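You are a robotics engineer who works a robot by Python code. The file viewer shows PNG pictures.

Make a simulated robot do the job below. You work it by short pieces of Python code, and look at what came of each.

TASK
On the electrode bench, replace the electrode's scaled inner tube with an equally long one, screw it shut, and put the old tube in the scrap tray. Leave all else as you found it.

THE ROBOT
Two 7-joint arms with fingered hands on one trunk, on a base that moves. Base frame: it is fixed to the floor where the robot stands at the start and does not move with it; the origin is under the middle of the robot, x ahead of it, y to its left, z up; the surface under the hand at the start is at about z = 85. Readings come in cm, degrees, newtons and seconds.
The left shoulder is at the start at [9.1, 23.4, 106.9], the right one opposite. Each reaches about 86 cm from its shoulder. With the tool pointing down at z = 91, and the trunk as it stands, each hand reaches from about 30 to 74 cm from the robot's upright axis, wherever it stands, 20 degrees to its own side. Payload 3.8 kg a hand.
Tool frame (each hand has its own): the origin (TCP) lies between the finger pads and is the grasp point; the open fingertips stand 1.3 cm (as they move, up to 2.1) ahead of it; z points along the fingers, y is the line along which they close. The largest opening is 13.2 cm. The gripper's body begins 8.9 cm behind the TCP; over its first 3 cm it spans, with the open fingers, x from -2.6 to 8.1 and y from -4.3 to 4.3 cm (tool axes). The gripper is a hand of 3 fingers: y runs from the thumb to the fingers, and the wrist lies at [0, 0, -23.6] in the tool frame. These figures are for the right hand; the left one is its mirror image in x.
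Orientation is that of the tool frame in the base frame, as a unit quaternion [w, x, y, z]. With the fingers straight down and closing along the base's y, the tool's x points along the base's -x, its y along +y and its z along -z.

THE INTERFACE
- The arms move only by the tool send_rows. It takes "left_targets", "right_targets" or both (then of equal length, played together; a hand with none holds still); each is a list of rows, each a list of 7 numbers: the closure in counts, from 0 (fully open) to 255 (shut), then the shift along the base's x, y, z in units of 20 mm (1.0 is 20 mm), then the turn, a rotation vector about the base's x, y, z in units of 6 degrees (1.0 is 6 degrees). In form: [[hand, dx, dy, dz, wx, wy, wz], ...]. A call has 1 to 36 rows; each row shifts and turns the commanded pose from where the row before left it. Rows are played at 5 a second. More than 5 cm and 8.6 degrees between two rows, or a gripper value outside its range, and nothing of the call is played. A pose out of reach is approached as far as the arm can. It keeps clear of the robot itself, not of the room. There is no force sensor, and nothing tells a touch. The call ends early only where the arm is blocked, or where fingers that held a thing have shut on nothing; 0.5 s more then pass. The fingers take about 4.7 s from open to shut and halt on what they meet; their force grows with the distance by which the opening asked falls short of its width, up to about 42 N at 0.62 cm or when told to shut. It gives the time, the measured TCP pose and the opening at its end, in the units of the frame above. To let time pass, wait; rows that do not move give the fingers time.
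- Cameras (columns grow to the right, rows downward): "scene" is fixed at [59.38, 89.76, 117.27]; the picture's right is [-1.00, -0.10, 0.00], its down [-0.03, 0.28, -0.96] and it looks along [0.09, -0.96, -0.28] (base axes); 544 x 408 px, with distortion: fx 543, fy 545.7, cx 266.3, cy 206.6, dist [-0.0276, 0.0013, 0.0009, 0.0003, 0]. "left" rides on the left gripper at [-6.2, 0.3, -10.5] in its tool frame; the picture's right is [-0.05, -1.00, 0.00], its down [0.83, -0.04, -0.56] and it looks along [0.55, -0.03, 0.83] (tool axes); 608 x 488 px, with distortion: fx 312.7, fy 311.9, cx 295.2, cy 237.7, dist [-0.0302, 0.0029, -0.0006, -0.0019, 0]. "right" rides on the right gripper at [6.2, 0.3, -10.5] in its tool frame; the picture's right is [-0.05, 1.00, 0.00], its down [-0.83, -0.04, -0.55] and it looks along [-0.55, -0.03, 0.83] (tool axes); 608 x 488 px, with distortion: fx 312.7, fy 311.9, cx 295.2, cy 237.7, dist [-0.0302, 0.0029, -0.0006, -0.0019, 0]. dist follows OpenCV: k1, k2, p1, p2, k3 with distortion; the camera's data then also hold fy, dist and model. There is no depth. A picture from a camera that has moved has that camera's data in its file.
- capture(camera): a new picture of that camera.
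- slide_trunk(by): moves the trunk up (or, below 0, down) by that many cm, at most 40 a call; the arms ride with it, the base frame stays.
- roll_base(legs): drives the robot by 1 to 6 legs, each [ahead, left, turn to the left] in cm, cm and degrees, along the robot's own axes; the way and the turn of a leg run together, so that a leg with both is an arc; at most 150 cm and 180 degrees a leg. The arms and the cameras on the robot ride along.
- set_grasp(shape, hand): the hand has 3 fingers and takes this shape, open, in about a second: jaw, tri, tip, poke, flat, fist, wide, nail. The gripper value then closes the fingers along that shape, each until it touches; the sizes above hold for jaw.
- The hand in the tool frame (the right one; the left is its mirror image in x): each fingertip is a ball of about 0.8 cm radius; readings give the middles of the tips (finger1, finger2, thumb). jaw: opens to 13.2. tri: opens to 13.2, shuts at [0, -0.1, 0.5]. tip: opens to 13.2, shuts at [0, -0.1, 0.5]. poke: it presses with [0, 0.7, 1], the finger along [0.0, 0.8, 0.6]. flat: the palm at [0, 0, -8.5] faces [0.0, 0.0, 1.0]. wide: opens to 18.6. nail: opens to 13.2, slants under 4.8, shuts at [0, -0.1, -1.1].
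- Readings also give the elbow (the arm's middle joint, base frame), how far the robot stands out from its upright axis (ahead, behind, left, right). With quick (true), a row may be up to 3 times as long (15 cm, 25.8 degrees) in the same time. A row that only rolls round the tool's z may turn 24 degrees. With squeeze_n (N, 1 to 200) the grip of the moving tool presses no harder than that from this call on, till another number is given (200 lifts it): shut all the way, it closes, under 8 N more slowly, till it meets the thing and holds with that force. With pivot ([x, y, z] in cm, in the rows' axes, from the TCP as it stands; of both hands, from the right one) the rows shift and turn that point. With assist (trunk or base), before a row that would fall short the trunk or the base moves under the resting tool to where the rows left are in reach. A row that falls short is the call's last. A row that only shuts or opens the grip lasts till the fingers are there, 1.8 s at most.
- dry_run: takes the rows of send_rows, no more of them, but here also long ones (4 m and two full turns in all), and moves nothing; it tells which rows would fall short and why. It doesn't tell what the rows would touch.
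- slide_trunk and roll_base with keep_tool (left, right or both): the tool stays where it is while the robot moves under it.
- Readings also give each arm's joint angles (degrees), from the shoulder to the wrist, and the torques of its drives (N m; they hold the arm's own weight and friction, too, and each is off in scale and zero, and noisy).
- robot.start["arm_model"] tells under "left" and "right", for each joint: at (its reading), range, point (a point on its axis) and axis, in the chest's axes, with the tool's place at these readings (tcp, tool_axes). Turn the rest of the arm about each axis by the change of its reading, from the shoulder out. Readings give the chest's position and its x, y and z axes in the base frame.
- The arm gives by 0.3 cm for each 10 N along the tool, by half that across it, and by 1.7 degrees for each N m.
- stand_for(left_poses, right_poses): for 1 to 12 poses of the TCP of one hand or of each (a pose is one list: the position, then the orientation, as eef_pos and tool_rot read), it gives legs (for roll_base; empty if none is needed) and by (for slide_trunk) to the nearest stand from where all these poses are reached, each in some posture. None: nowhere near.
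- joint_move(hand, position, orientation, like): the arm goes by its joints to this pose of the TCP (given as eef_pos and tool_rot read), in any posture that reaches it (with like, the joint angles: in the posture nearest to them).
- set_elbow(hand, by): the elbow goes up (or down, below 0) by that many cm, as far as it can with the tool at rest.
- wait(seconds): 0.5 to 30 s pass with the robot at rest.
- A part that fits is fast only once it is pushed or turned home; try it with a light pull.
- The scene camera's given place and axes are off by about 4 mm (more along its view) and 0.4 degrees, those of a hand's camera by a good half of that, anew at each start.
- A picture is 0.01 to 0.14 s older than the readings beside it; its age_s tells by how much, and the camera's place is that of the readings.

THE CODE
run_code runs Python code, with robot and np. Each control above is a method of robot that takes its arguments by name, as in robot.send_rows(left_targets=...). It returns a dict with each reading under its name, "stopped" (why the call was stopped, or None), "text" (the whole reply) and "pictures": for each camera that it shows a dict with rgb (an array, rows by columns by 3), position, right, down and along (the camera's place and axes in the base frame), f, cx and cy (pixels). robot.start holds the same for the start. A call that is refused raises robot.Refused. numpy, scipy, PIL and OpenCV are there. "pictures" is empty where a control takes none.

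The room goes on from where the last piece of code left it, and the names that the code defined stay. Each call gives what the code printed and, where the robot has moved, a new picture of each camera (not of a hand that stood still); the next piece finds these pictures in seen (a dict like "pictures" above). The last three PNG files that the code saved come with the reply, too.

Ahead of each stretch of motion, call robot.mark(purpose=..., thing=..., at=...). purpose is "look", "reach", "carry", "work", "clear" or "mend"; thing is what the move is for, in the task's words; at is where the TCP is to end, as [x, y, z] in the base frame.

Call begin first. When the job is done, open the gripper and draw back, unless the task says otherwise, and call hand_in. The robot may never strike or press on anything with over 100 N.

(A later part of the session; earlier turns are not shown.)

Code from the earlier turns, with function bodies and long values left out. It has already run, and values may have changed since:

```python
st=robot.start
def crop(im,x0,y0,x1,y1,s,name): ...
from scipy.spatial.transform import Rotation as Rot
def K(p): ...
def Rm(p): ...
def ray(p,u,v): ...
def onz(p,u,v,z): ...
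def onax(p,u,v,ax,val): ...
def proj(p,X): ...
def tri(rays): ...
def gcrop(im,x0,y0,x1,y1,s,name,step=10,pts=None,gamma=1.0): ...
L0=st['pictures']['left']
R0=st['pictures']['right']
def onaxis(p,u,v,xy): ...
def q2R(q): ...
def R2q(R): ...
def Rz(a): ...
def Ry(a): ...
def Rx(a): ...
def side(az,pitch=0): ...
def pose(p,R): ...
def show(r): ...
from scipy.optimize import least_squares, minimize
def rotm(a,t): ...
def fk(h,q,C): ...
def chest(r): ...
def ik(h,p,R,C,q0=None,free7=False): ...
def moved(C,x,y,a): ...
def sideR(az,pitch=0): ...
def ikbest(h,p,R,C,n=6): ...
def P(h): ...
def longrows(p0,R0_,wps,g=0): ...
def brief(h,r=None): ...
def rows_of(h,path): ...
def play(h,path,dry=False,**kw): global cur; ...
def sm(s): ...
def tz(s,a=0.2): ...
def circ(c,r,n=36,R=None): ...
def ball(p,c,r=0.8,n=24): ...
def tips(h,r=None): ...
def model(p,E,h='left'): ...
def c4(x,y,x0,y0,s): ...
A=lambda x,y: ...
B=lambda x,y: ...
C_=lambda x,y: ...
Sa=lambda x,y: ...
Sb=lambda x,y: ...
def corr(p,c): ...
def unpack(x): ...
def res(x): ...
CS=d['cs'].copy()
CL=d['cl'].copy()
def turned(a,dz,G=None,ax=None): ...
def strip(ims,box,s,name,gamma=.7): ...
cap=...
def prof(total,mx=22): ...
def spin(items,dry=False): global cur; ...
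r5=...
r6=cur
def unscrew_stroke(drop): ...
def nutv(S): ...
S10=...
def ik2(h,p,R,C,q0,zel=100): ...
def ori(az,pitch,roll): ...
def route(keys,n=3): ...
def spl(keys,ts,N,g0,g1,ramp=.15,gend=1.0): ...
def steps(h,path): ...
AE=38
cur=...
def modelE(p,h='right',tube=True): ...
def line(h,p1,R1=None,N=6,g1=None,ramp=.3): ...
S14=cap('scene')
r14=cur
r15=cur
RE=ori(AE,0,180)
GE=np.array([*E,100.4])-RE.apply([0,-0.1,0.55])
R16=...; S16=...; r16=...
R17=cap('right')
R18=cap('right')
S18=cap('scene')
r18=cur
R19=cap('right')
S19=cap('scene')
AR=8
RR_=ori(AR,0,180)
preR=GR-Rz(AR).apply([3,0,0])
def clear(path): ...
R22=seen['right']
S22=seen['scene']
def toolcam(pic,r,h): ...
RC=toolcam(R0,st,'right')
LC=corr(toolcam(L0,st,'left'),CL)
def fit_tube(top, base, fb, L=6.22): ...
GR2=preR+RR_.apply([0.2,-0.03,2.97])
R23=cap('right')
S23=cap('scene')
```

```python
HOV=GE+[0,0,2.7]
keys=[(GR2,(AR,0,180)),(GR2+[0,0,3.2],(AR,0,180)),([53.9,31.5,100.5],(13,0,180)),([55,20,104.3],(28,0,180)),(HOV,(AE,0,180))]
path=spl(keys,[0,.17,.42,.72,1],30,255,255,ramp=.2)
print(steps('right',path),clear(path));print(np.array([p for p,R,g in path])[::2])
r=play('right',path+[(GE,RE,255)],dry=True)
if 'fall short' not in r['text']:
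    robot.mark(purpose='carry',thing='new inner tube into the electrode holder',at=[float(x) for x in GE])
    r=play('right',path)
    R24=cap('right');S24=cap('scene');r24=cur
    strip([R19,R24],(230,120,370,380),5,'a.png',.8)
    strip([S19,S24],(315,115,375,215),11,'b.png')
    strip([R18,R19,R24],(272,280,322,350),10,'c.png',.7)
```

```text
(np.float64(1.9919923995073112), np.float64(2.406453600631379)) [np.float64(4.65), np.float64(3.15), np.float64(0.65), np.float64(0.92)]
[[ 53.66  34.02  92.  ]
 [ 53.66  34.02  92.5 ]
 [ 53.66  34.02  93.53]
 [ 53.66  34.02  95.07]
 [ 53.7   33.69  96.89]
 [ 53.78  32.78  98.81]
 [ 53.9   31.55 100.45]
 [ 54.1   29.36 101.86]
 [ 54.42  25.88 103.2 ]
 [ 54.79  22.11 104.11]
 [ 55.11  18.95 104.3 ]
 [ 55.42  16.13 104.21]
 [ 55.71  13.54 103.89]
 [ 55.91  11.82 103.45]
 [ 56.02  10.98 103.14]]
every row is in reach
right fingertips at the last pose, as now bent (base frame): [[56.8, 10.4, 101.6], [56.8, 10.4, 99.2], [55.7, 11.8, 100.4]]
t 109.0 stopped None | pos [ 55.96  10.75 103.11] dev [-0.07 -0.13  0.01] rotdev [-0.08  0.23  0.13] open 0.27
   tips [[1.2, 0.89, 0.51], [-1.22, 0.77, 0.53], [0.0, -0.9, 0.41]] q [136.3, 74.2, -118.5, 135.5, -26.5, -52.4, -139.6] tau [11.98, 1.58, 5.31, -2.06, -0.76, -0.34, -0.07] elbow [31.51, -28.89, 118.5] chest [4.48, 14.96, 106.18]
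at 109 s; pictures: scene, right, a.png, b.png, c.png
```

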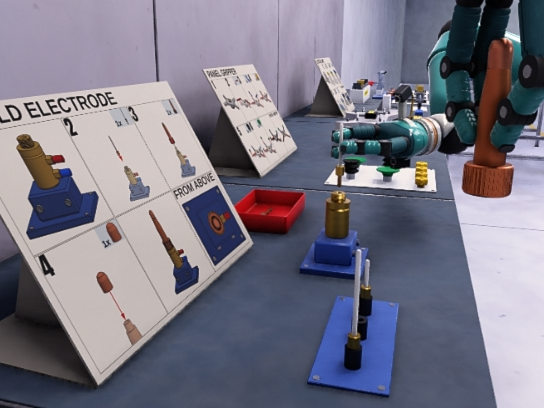

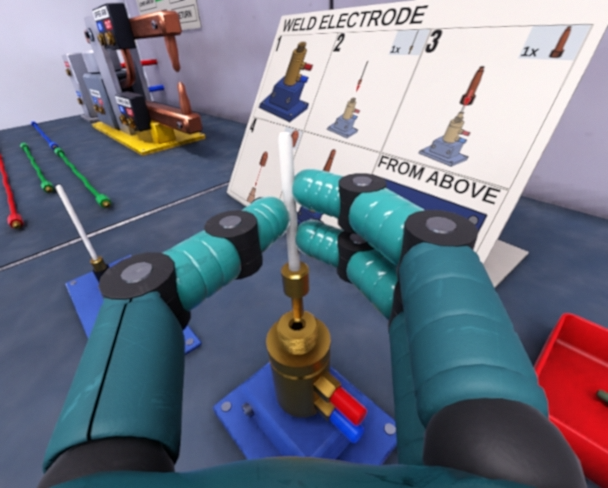

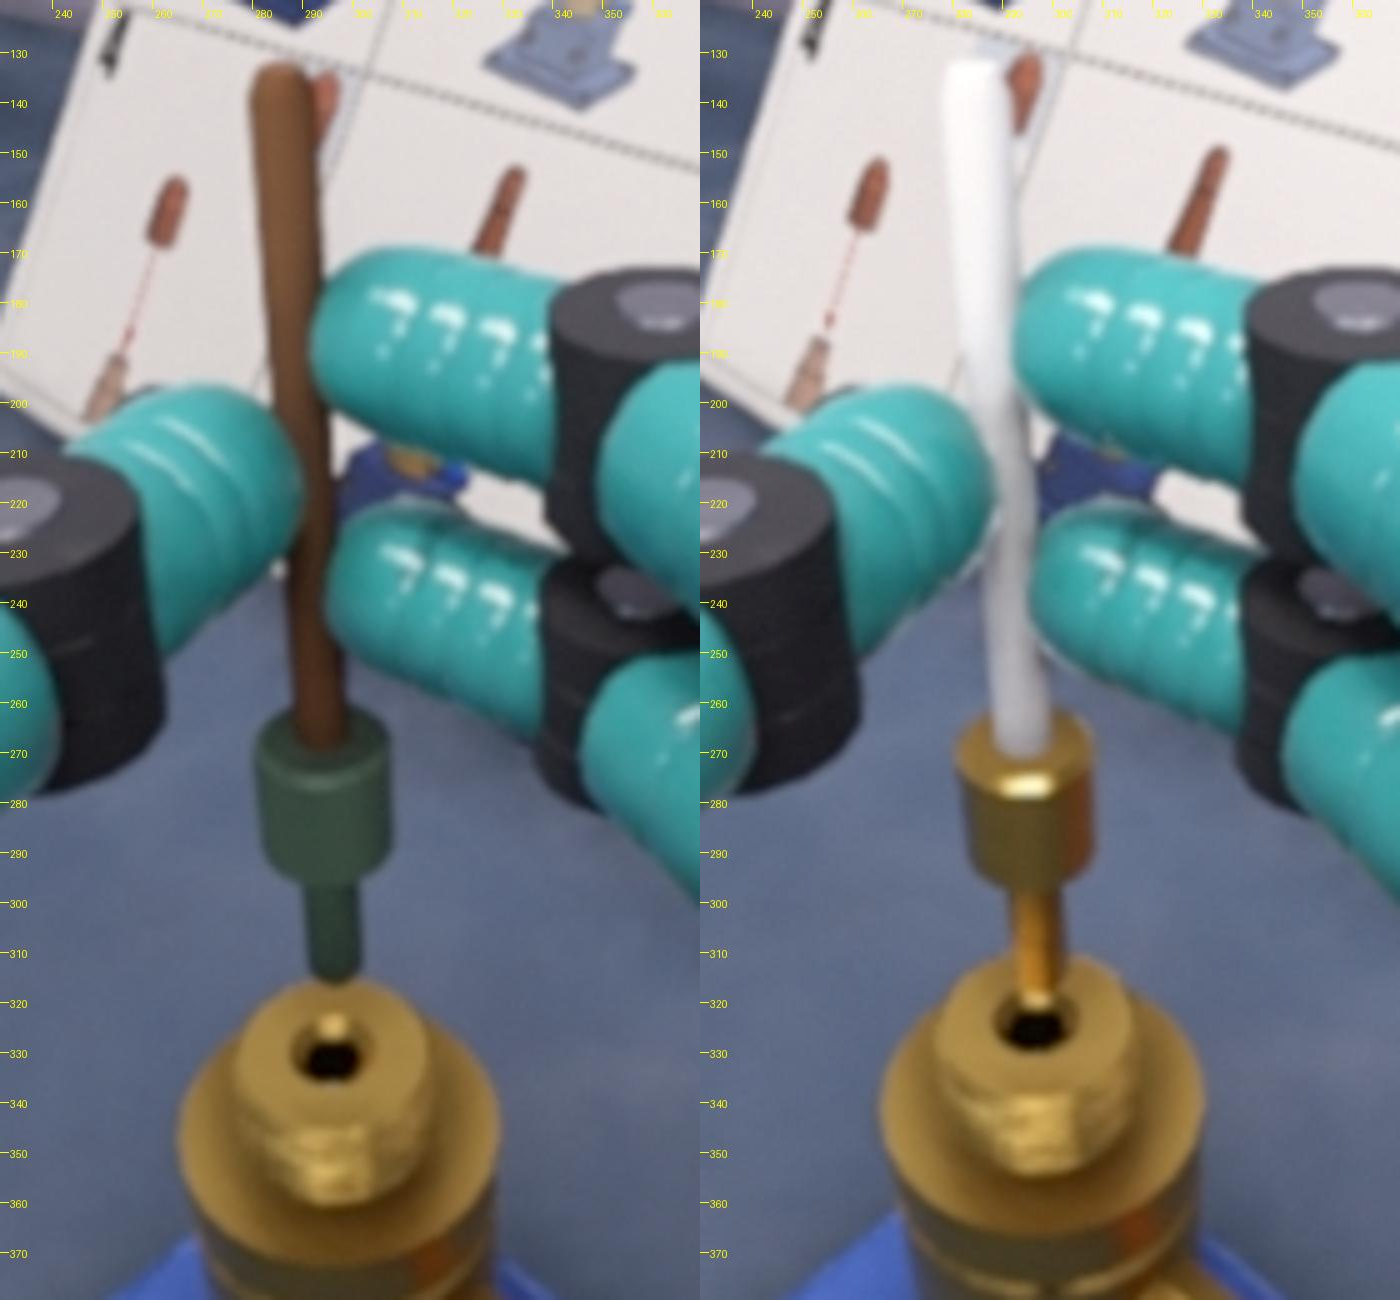

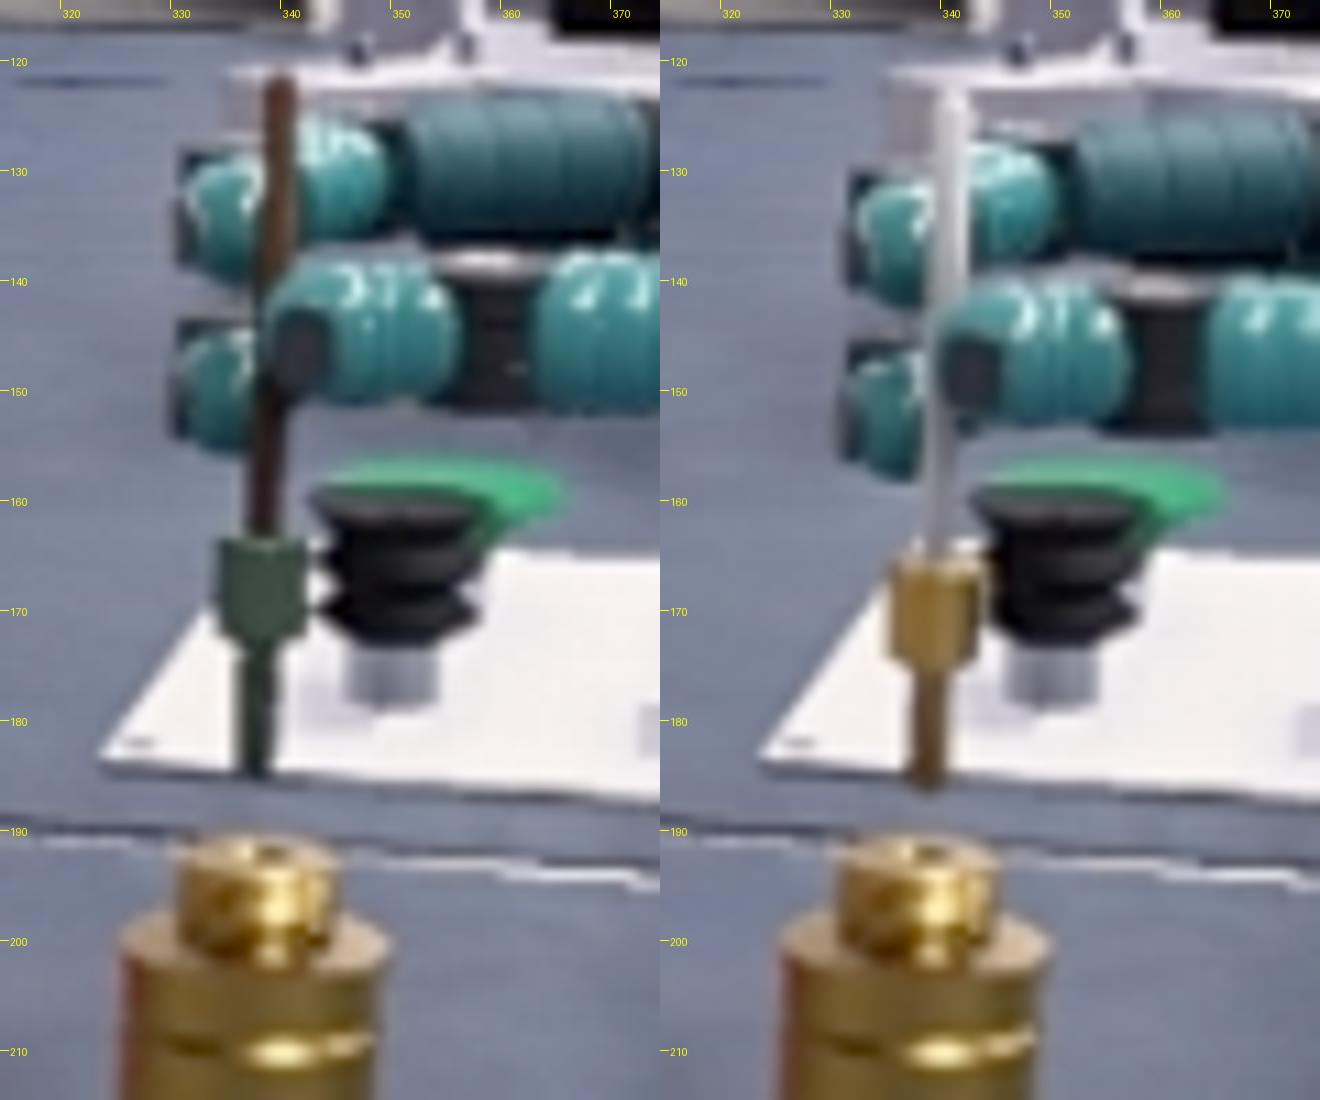

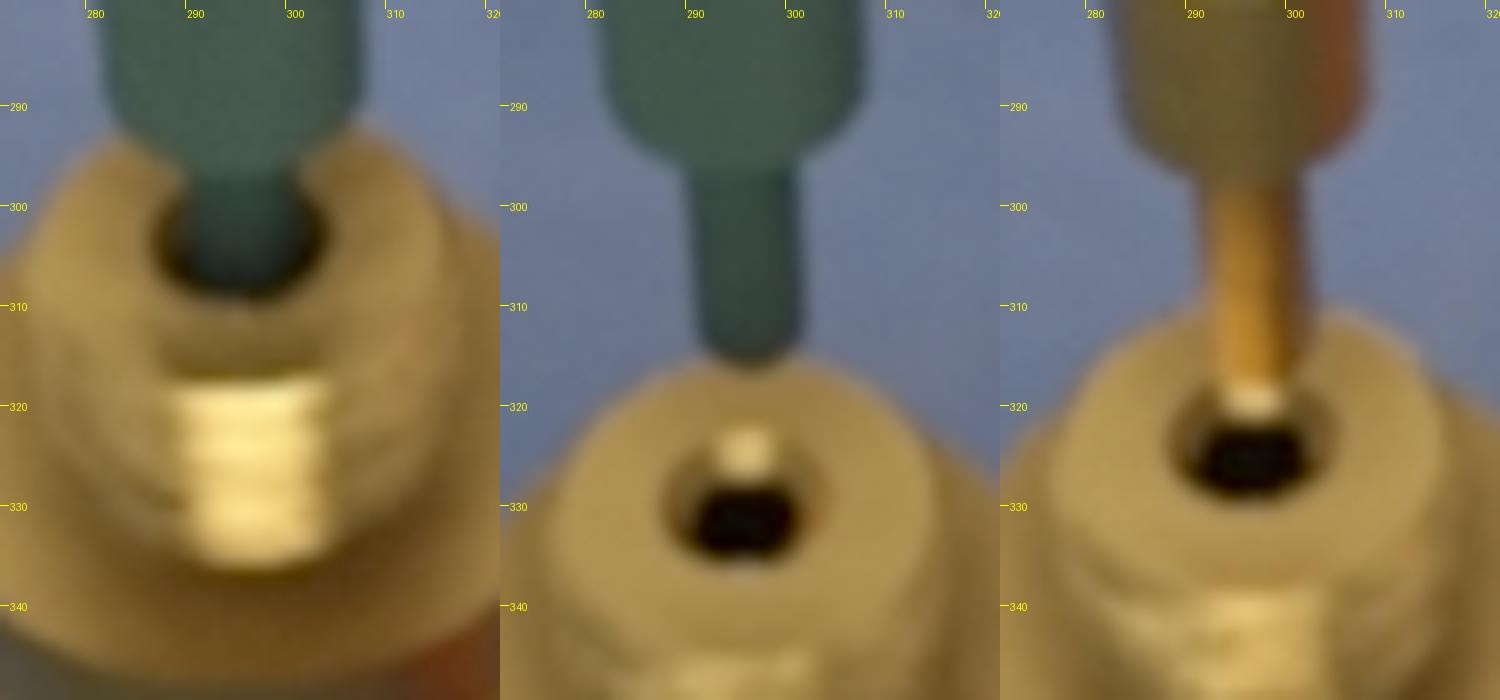

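```python
GI=GE+[0.13,0.17,0]
path=[(GI+[-.04,-.05,2.6],RE,255),(GI+[0,0,2.45],RE,255)]+[(GI+[0,0,z],RE,255) for z in (2.25,2.0,1.75,1.5,1.2,1.0)]
r=play('right',path)
R25=cap('right');S25=cap('scene');r25=cur
strip([R18,R25],(230,120,370,380),5,'a.png',.8)
strip([S18,S25],(315,115,375,215),11,'b.png')
```

```text
t 110.9 stopped None | pos [ 56.2   10.95 101.32] dev [ 0.04 -0.1  -0.08] rotdev [-0.03  0.33  0.38] open 0.27
   tips [[1.2, 0.89, 0.51], [-1.22, 0.77, 0.53], [0.0, -0.9, 0.41]] q [133.4, 72.6, -118.4, 134.6, -28.9, -54.1, -139.0] tau [11.95, 1.05, 4.89, -1.74, -0.74, -0.49, -0.1] elbow [32.03, -28.32, 117.54] chest [4.49, 14.98, 106.18]
at 111 s; pictures: scene, right, a.png, b.png
```

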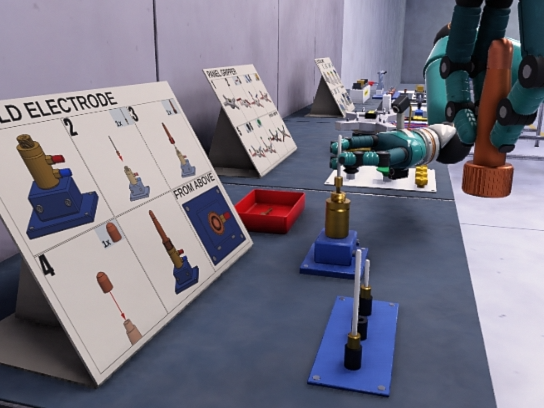

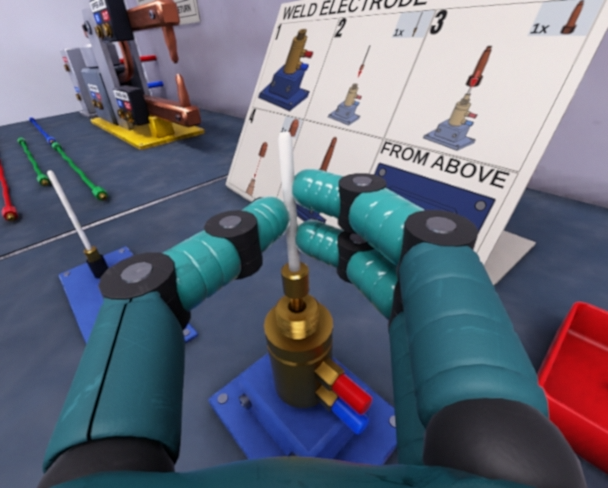

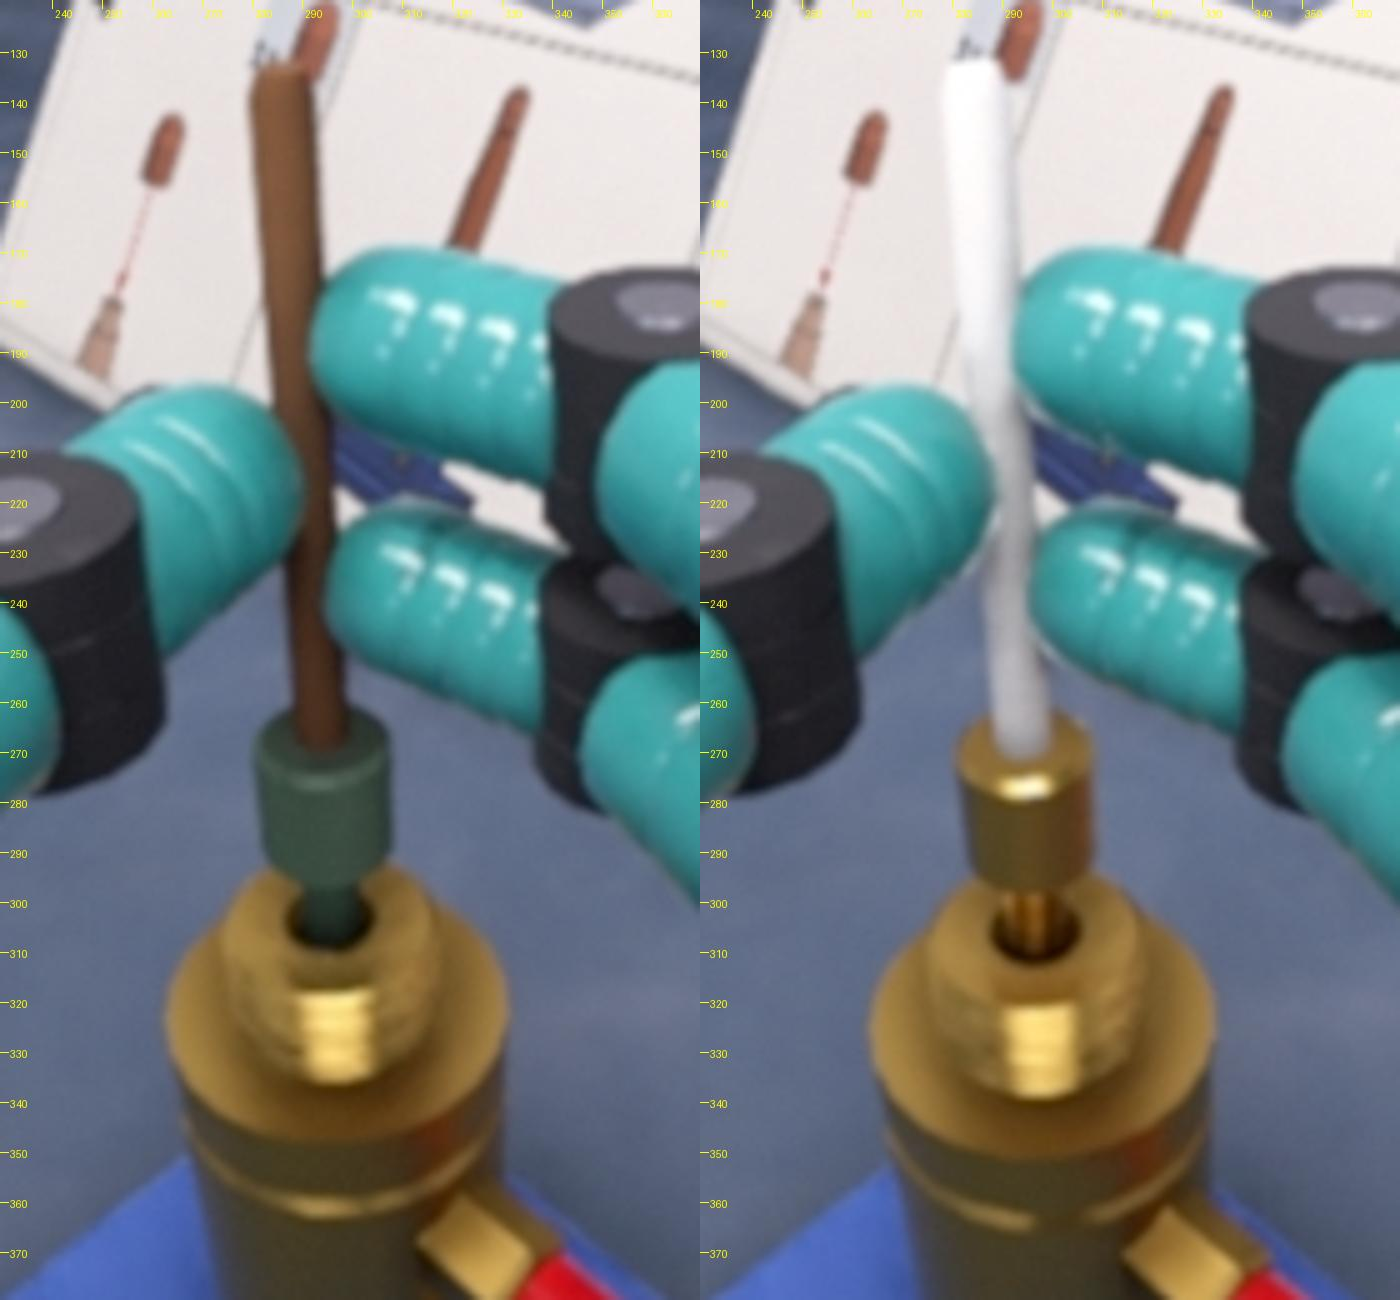

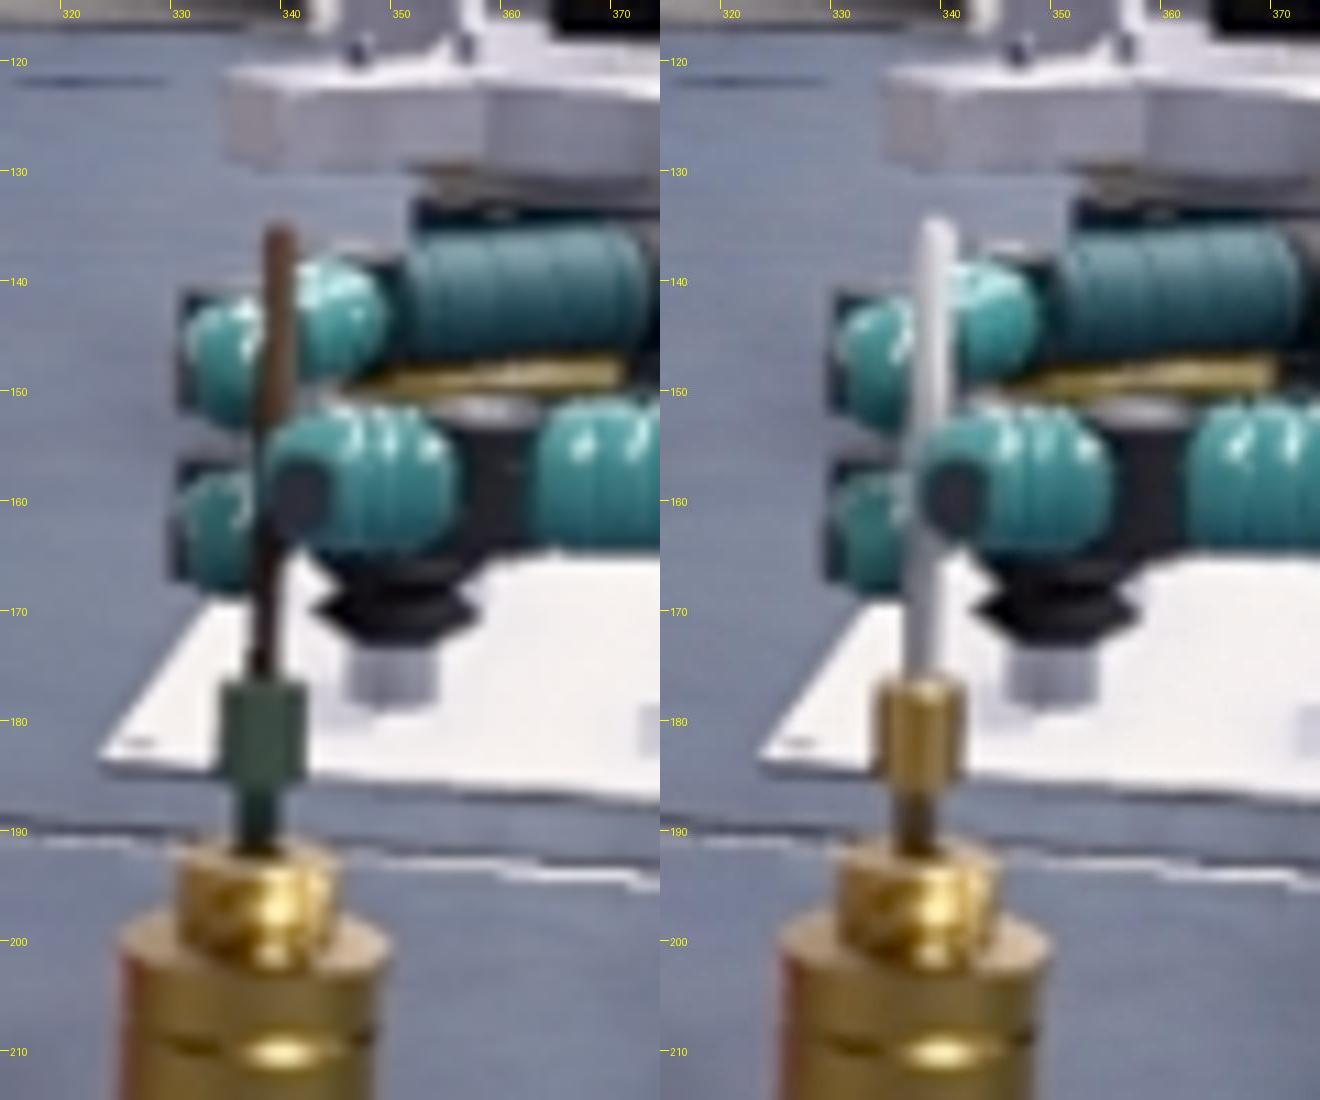

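```python
GI=GE+[0.08,0.11,0]
robot.mark(purpose='work',thing='new inner tube (press home)',at=[float(x) for x in GI+[0,0,-.3]])
r=play('right',[(GI+[0,0,z],RE,255) for z in (0.8,0.55,0.3,0.1,-0.05,-0.2,-0.3,-0.3)])
R26=cap('right');S26=cap('scene');r26=cur
strip([R17,R26],(230,110,370,360),5,'a.png',.8)
strip([S10,S26],(315,125,375,215),11,'b.png')
```

```text
t 112.5 stopped None | pos [ 55.99  10.97 100.3 ] dev [-0.12 -0.02  0.2 ] rotdev [0.02 0.18 0.23] open 0.27
   tips [[1.2, 0.89, 0.51], [-1.22, 0.77, 0.53], [0.0, -0.9, 0.41]] q [131.3, 71.8, -118.3, 134.2, -30.9, -55.3, -138.7] tau [10.49, 0.87, 3.45, -1.19, -0.13, 0.02, -0.15] elbow [32.71, -28.27, 117.05] chest [4.46, 14.98, 106.19]
at 113 s; pictures: scene, right, a.png, b.png
```

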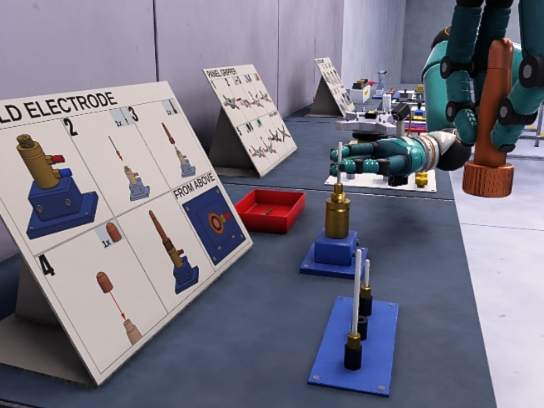

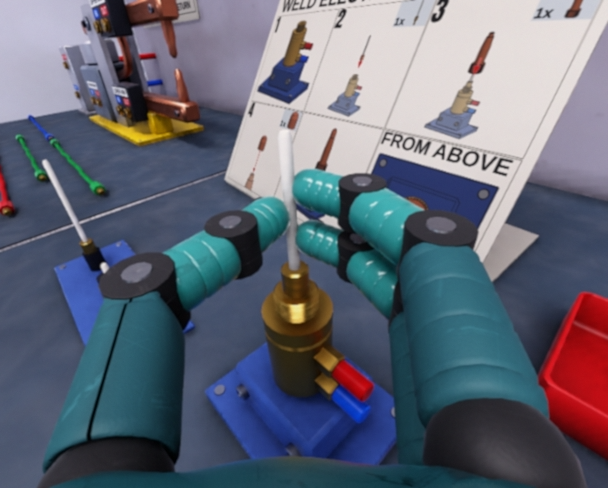

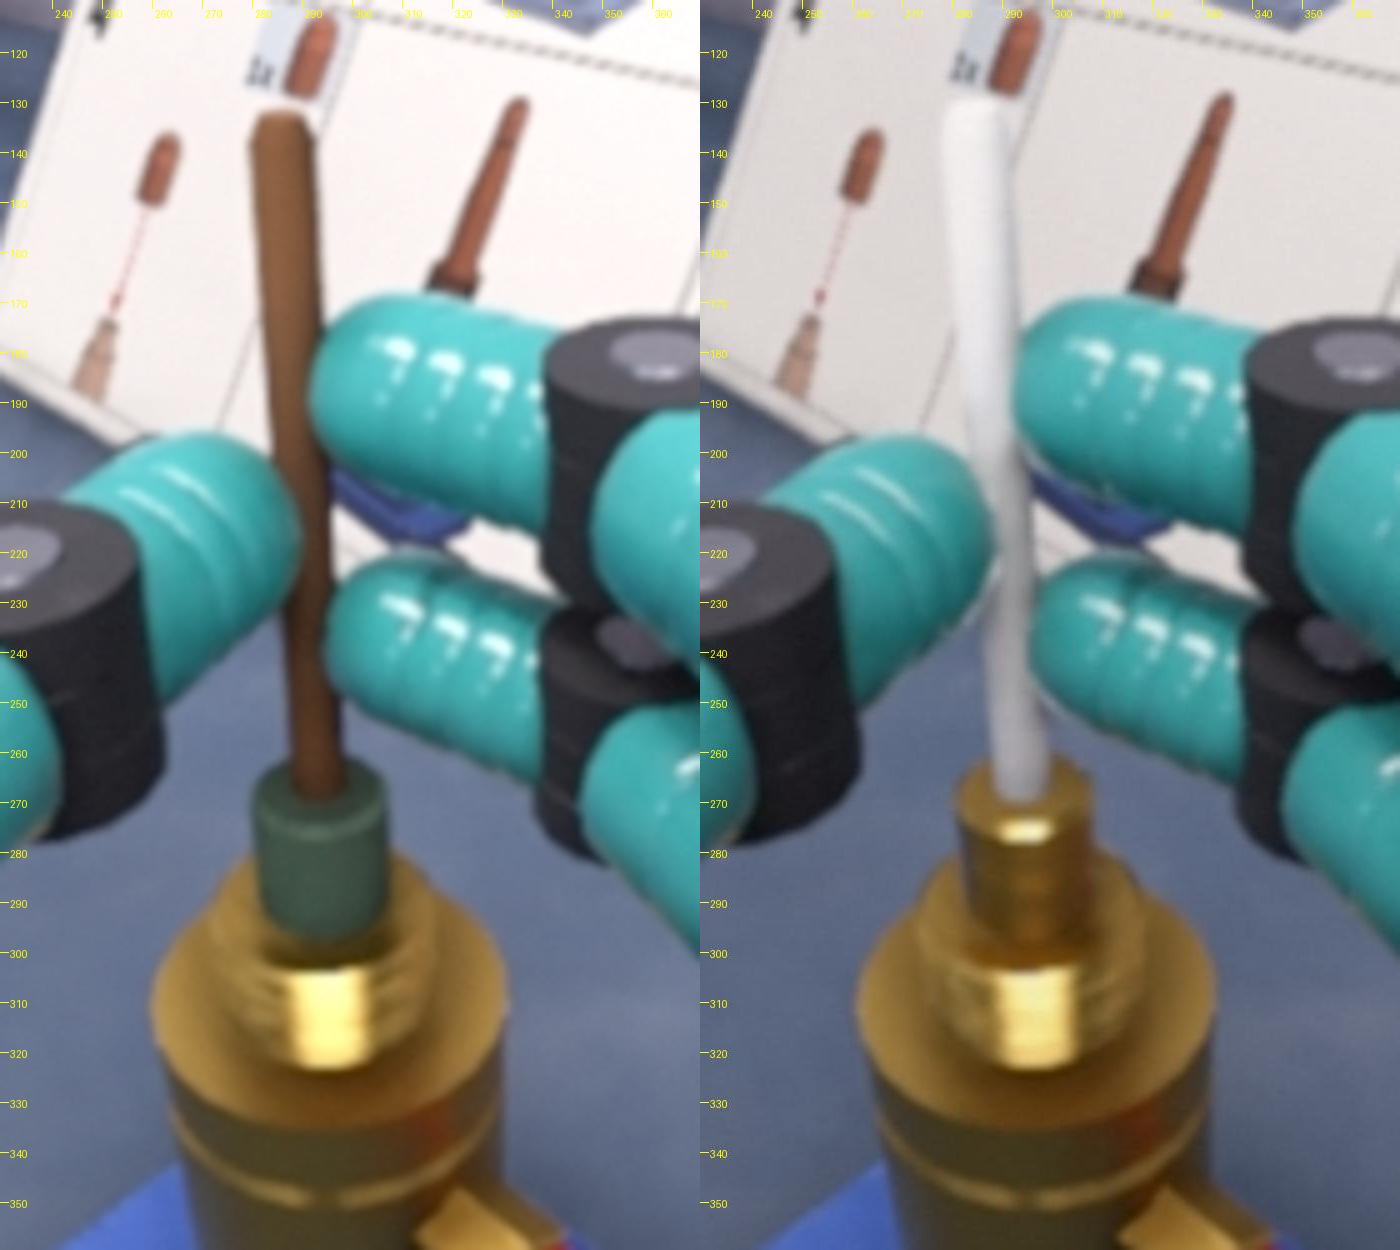

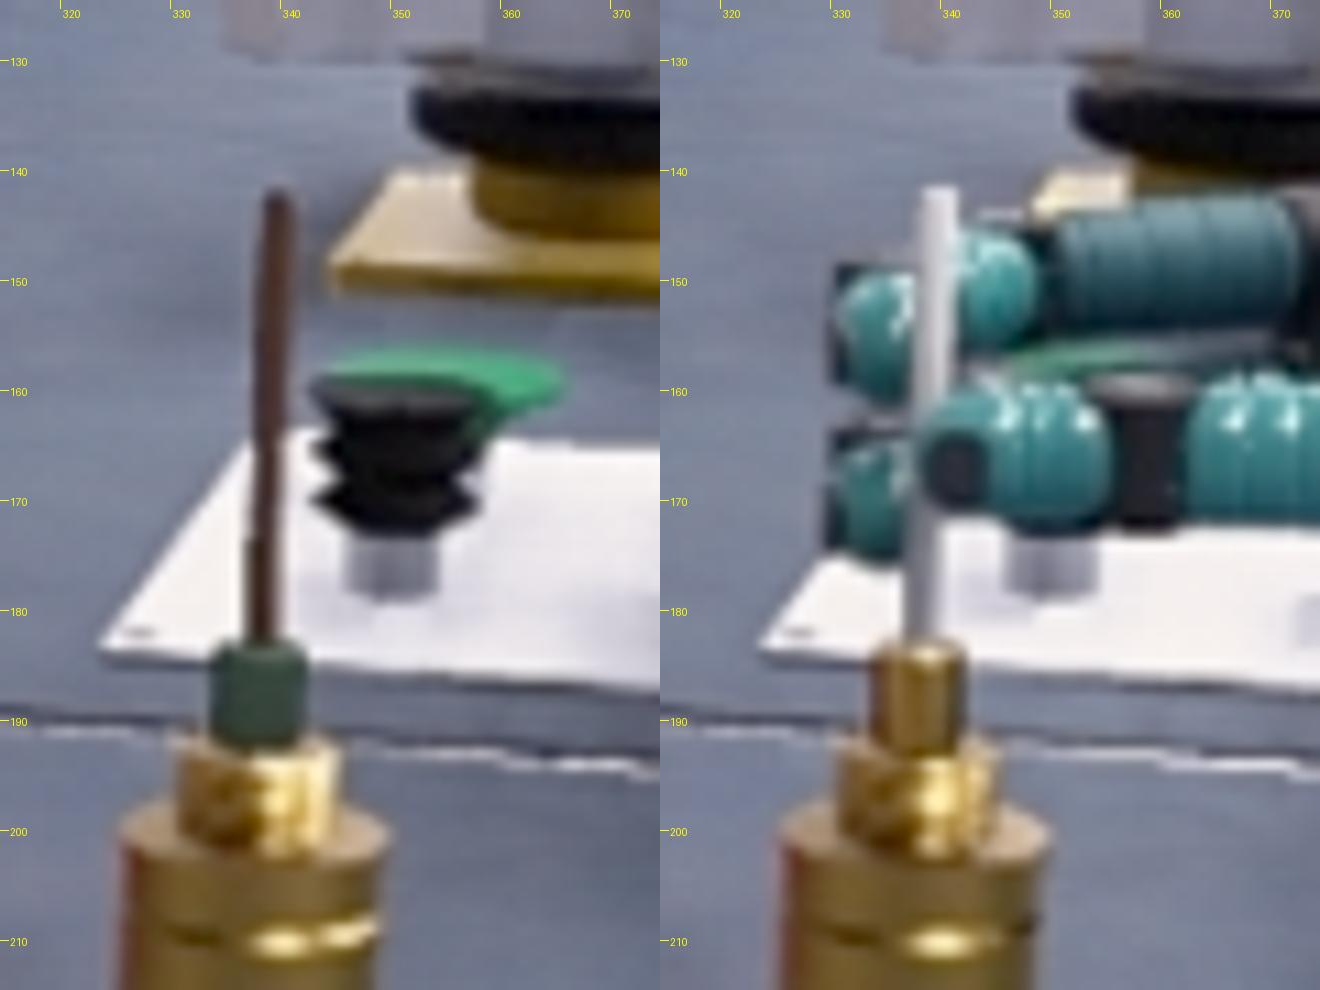

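```python
def jac(h,r):
    q=np.array(r[h+'_joint angles'],float);C=chest(r);a,B,_=fk(h,q,C);J=[]
    for i in range(7):
        q2=q.copy();q2[i]+=0.01;a2,B2,_=fk(h,q2,C)
        J.append(np.r_[(a2-a)/100,Rot.from_matrix(B2@B.T).as_rotvec()]/np.radians(0.01))
    return np.array(J)
def force(h,ra,rb):
    dt=np.array(rb[h+'_joint torques'])-ra[h+'_joint torques'];J=jac(h,rb)[:,:3];w=1/np.array([.7,.6,.4,.4,.1,.1,.08])
    return np.linalg.lstsq(J*w[:,None],dt*w,rcond=None)[0]
print(force('right',r25,r26),force('right',r24,r26),'first grip',force('right',r14,r15),'old pulled',force('right',r16,r18),'left pull',force('left',r5,r6))
strip([S10,S14,S16,S26],(326,175,350,205),15,'a.png')
strip([S10,S14,S16,S26],(326,132,350,152),15,'b.png')
```

```text
[-0.65 -0.83 -3.5 ] [-1.92 -2.24 -3.33] first grip [-9.91 -7.83  0.05] old pulled [-1.07 -1.58  0.08] left pull [-0.18  0.69  3.96]
at 113 s; pictures: a.png, b.png
```

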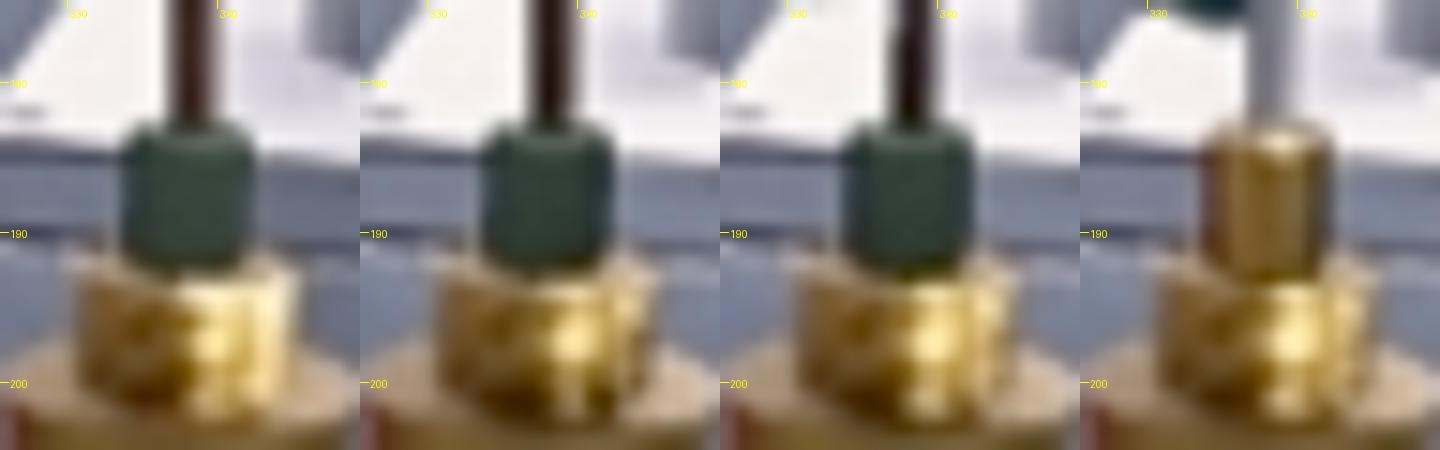

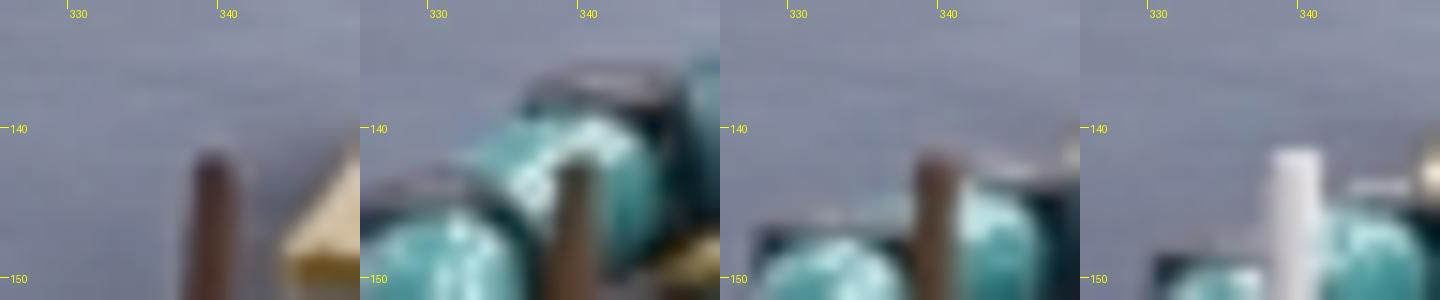

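```python
robot.mark(purpose='work',thing='new inner tube (press home)',at=[float(x) for x in GI+[0,0,-.8]])
r=play('right',[(GI+[0,0,z],RE,255) for z in (-.45,-.62,-.8,-.8)])
R27=cap('right');S27=cap('scene');r27=cur
print(force('right',r25,r27))
strip([R26,R27],(230,100,370,360),5,'a.png',.8)
strip([S10,S26,S27],(320,130,360,210),12,'b.png')
```

```text
t 113.4 stopped None | pos [56.08 11.03 99.95] dev [-0.03  0.04  0.35] rotdev [0.15 0.05 0.15] open 0.27
   tips [[1.2, 0.89, 0.51], [-1.22, 0.77, 0.53], [0.0, -0.9, 0.41]] q [130.5, 71.6, -118.3, 134.0, -31.7, -55.8, -138.5] tau [9.45, 0.52, 2.87, -1.07, 0.01, 0.14, -0.14] elbow [32.86, -28.28, 116.45] chest [4.44, 14.97, 106.18]
[-1.08 -1.26 -4.52]
at 113 s; pictures: scene, right, a.png, b.png
```

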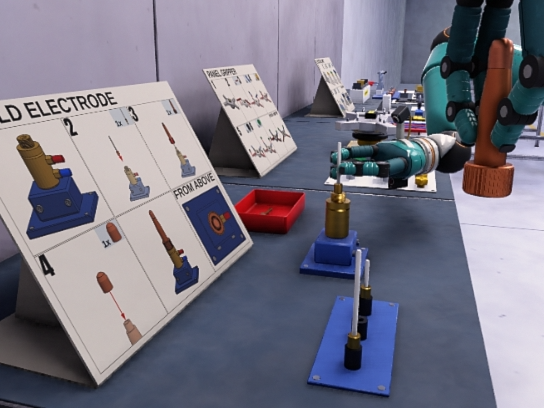

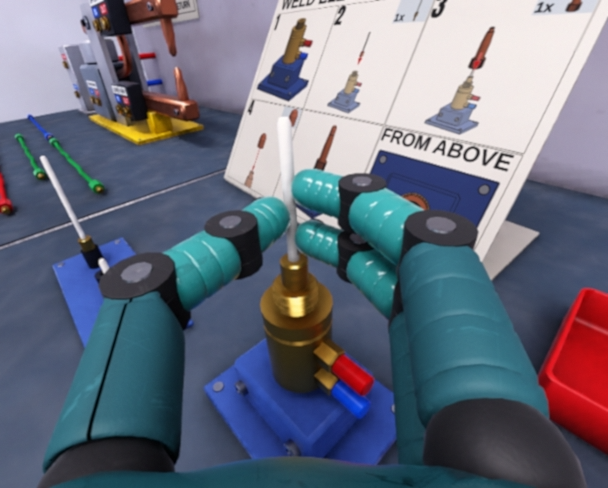

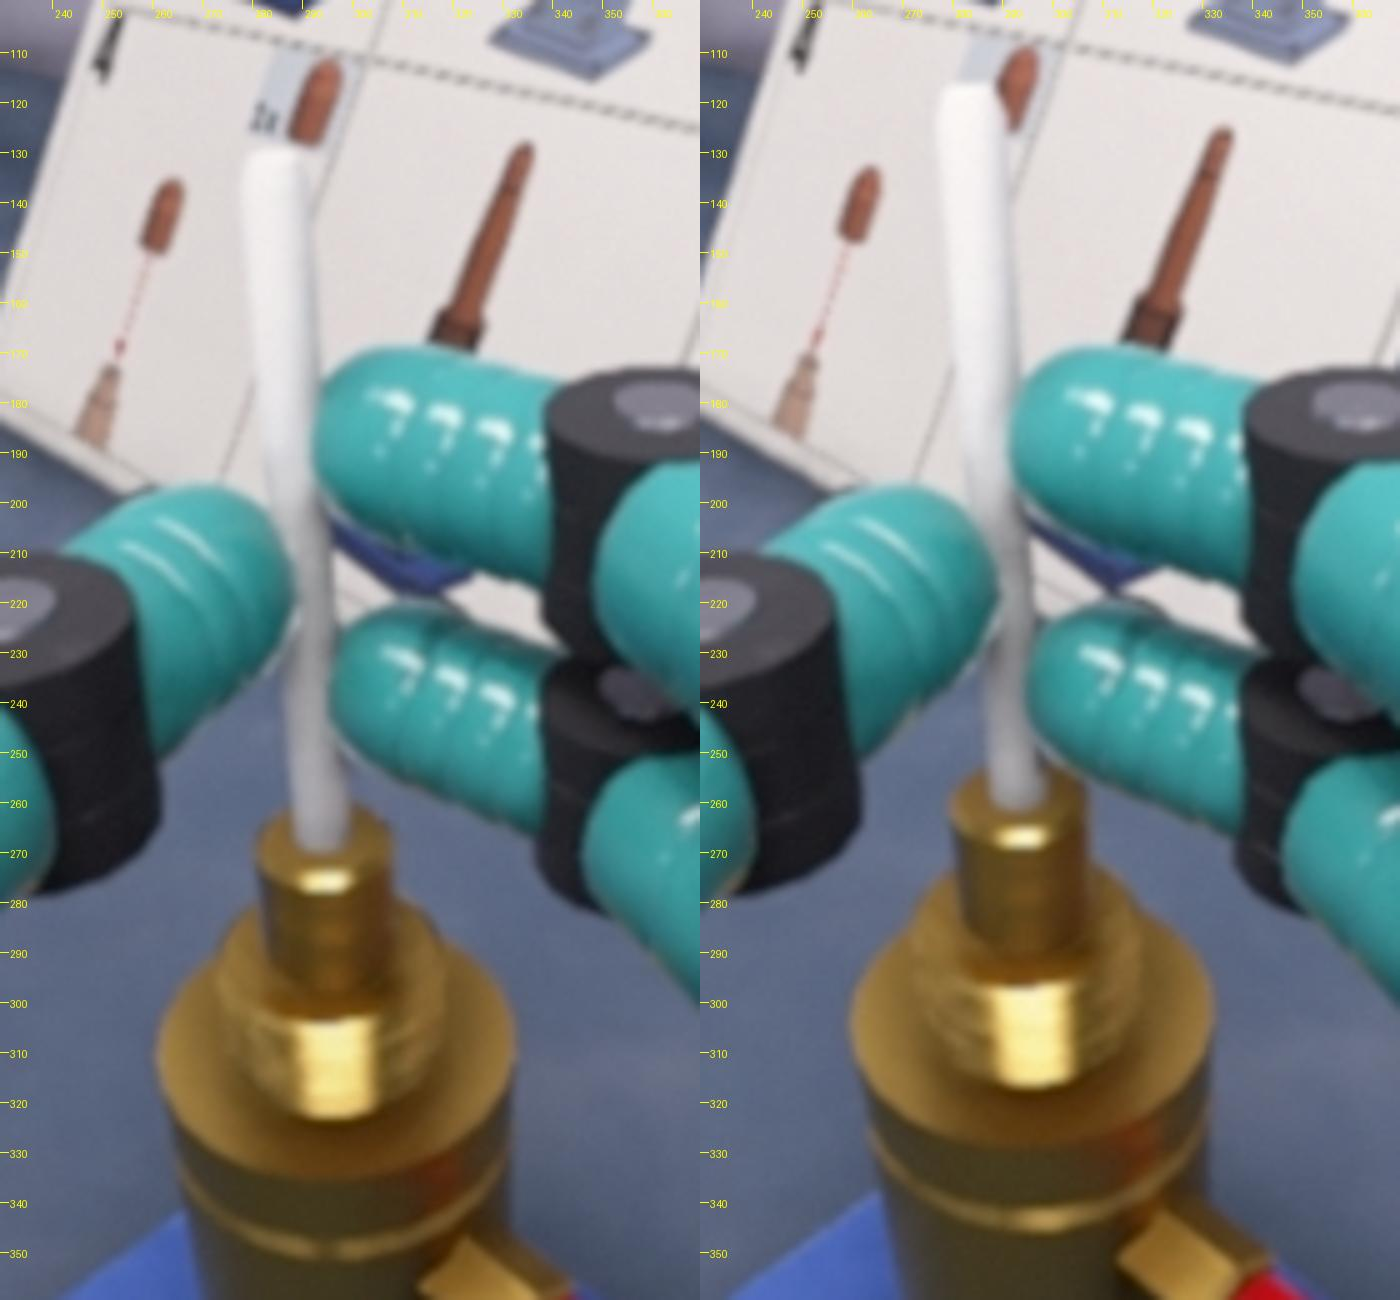

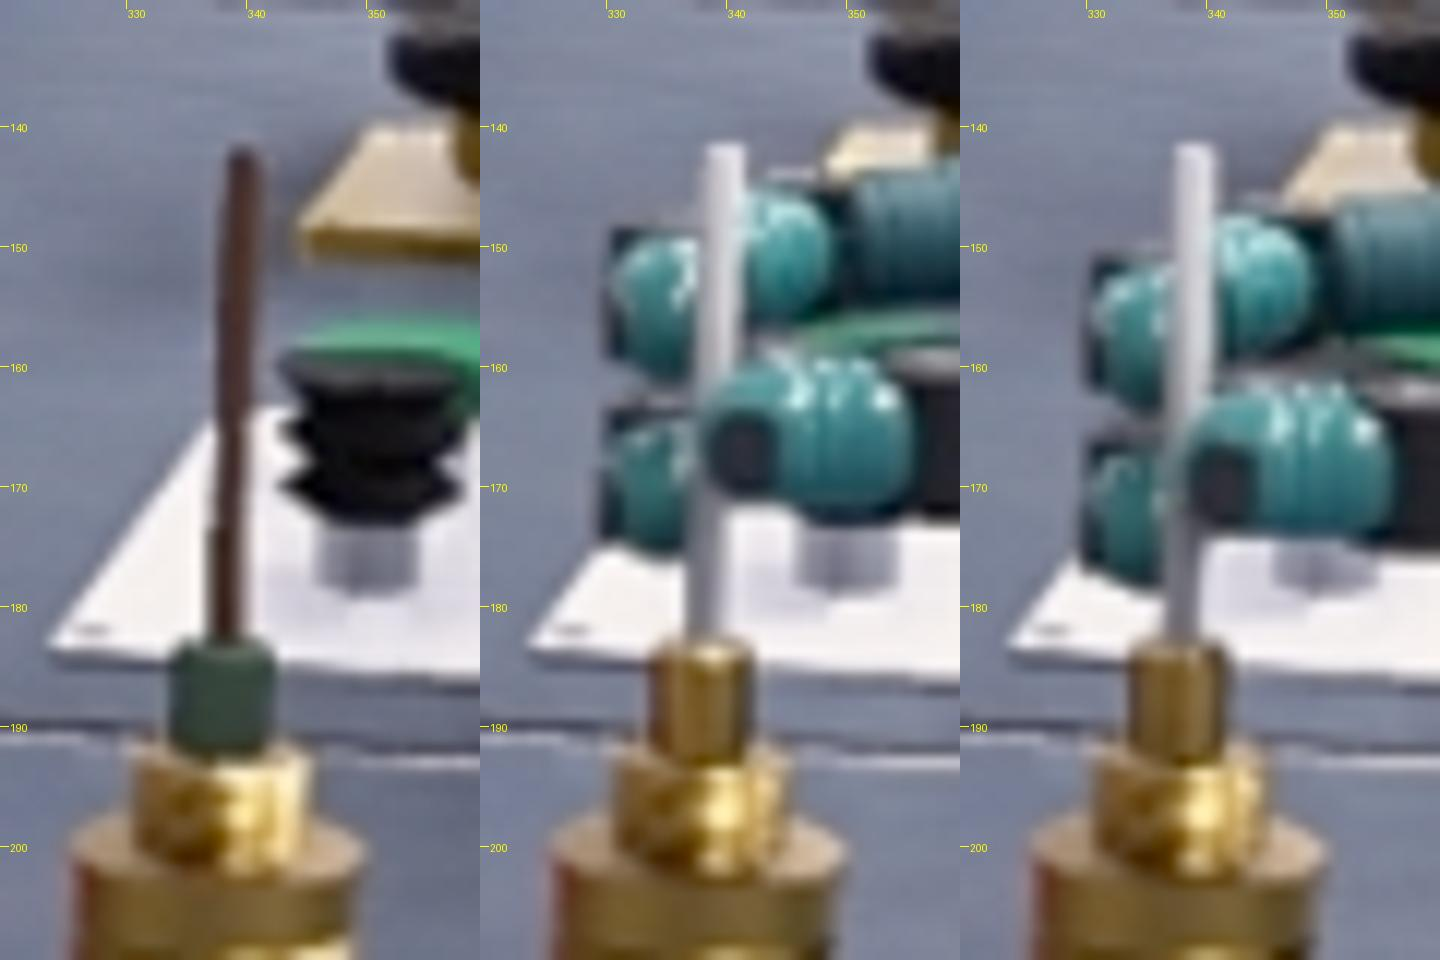

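```python
robot.mark(purpose='work',thing='new inner tube (press home)',at=[float(x) for x in GI+[0,0,-1.9]])
r=play('right',[(GI+[-.05,-.05,z],RE,255) for z in (-1.0,-1.25,-1.5,-1.72,-1.9,-1.9)])
R28=cap('right');S28=cap('scene');r28=cur
print(force('right',r25,r28))
strip([R27,R28],(230,80,370,350),5,'a.png',.8)
strip([S10,S27,S28],(320,130,360,210),12,'b.png')
```

```text
t 114.8 stopped None | pos [55.85 10.79 99.07] dev [-0.21 -0.15  0.57] rotdev [ 0.23 -0.43  0.23] open 0.34
   tips [[1.19, 0.68, 0.4], [-1.28, 0.89, 0.56], [-0.02, -0.77, 0.36]] q [128.6, 71.1, -118.4, 133.7, -33.7, -56.9, -138.3] tau [7.26, -0.37, 0.7, -0.43, 0.82, 1.08, -0.12] elbow [33.28, -28.36, 115.48] chest [4.31, 15.03, 106.0]
[-1.32 -0.92 -9.97]
at 115 s; pictures: scene, right, a.png, b.png
```

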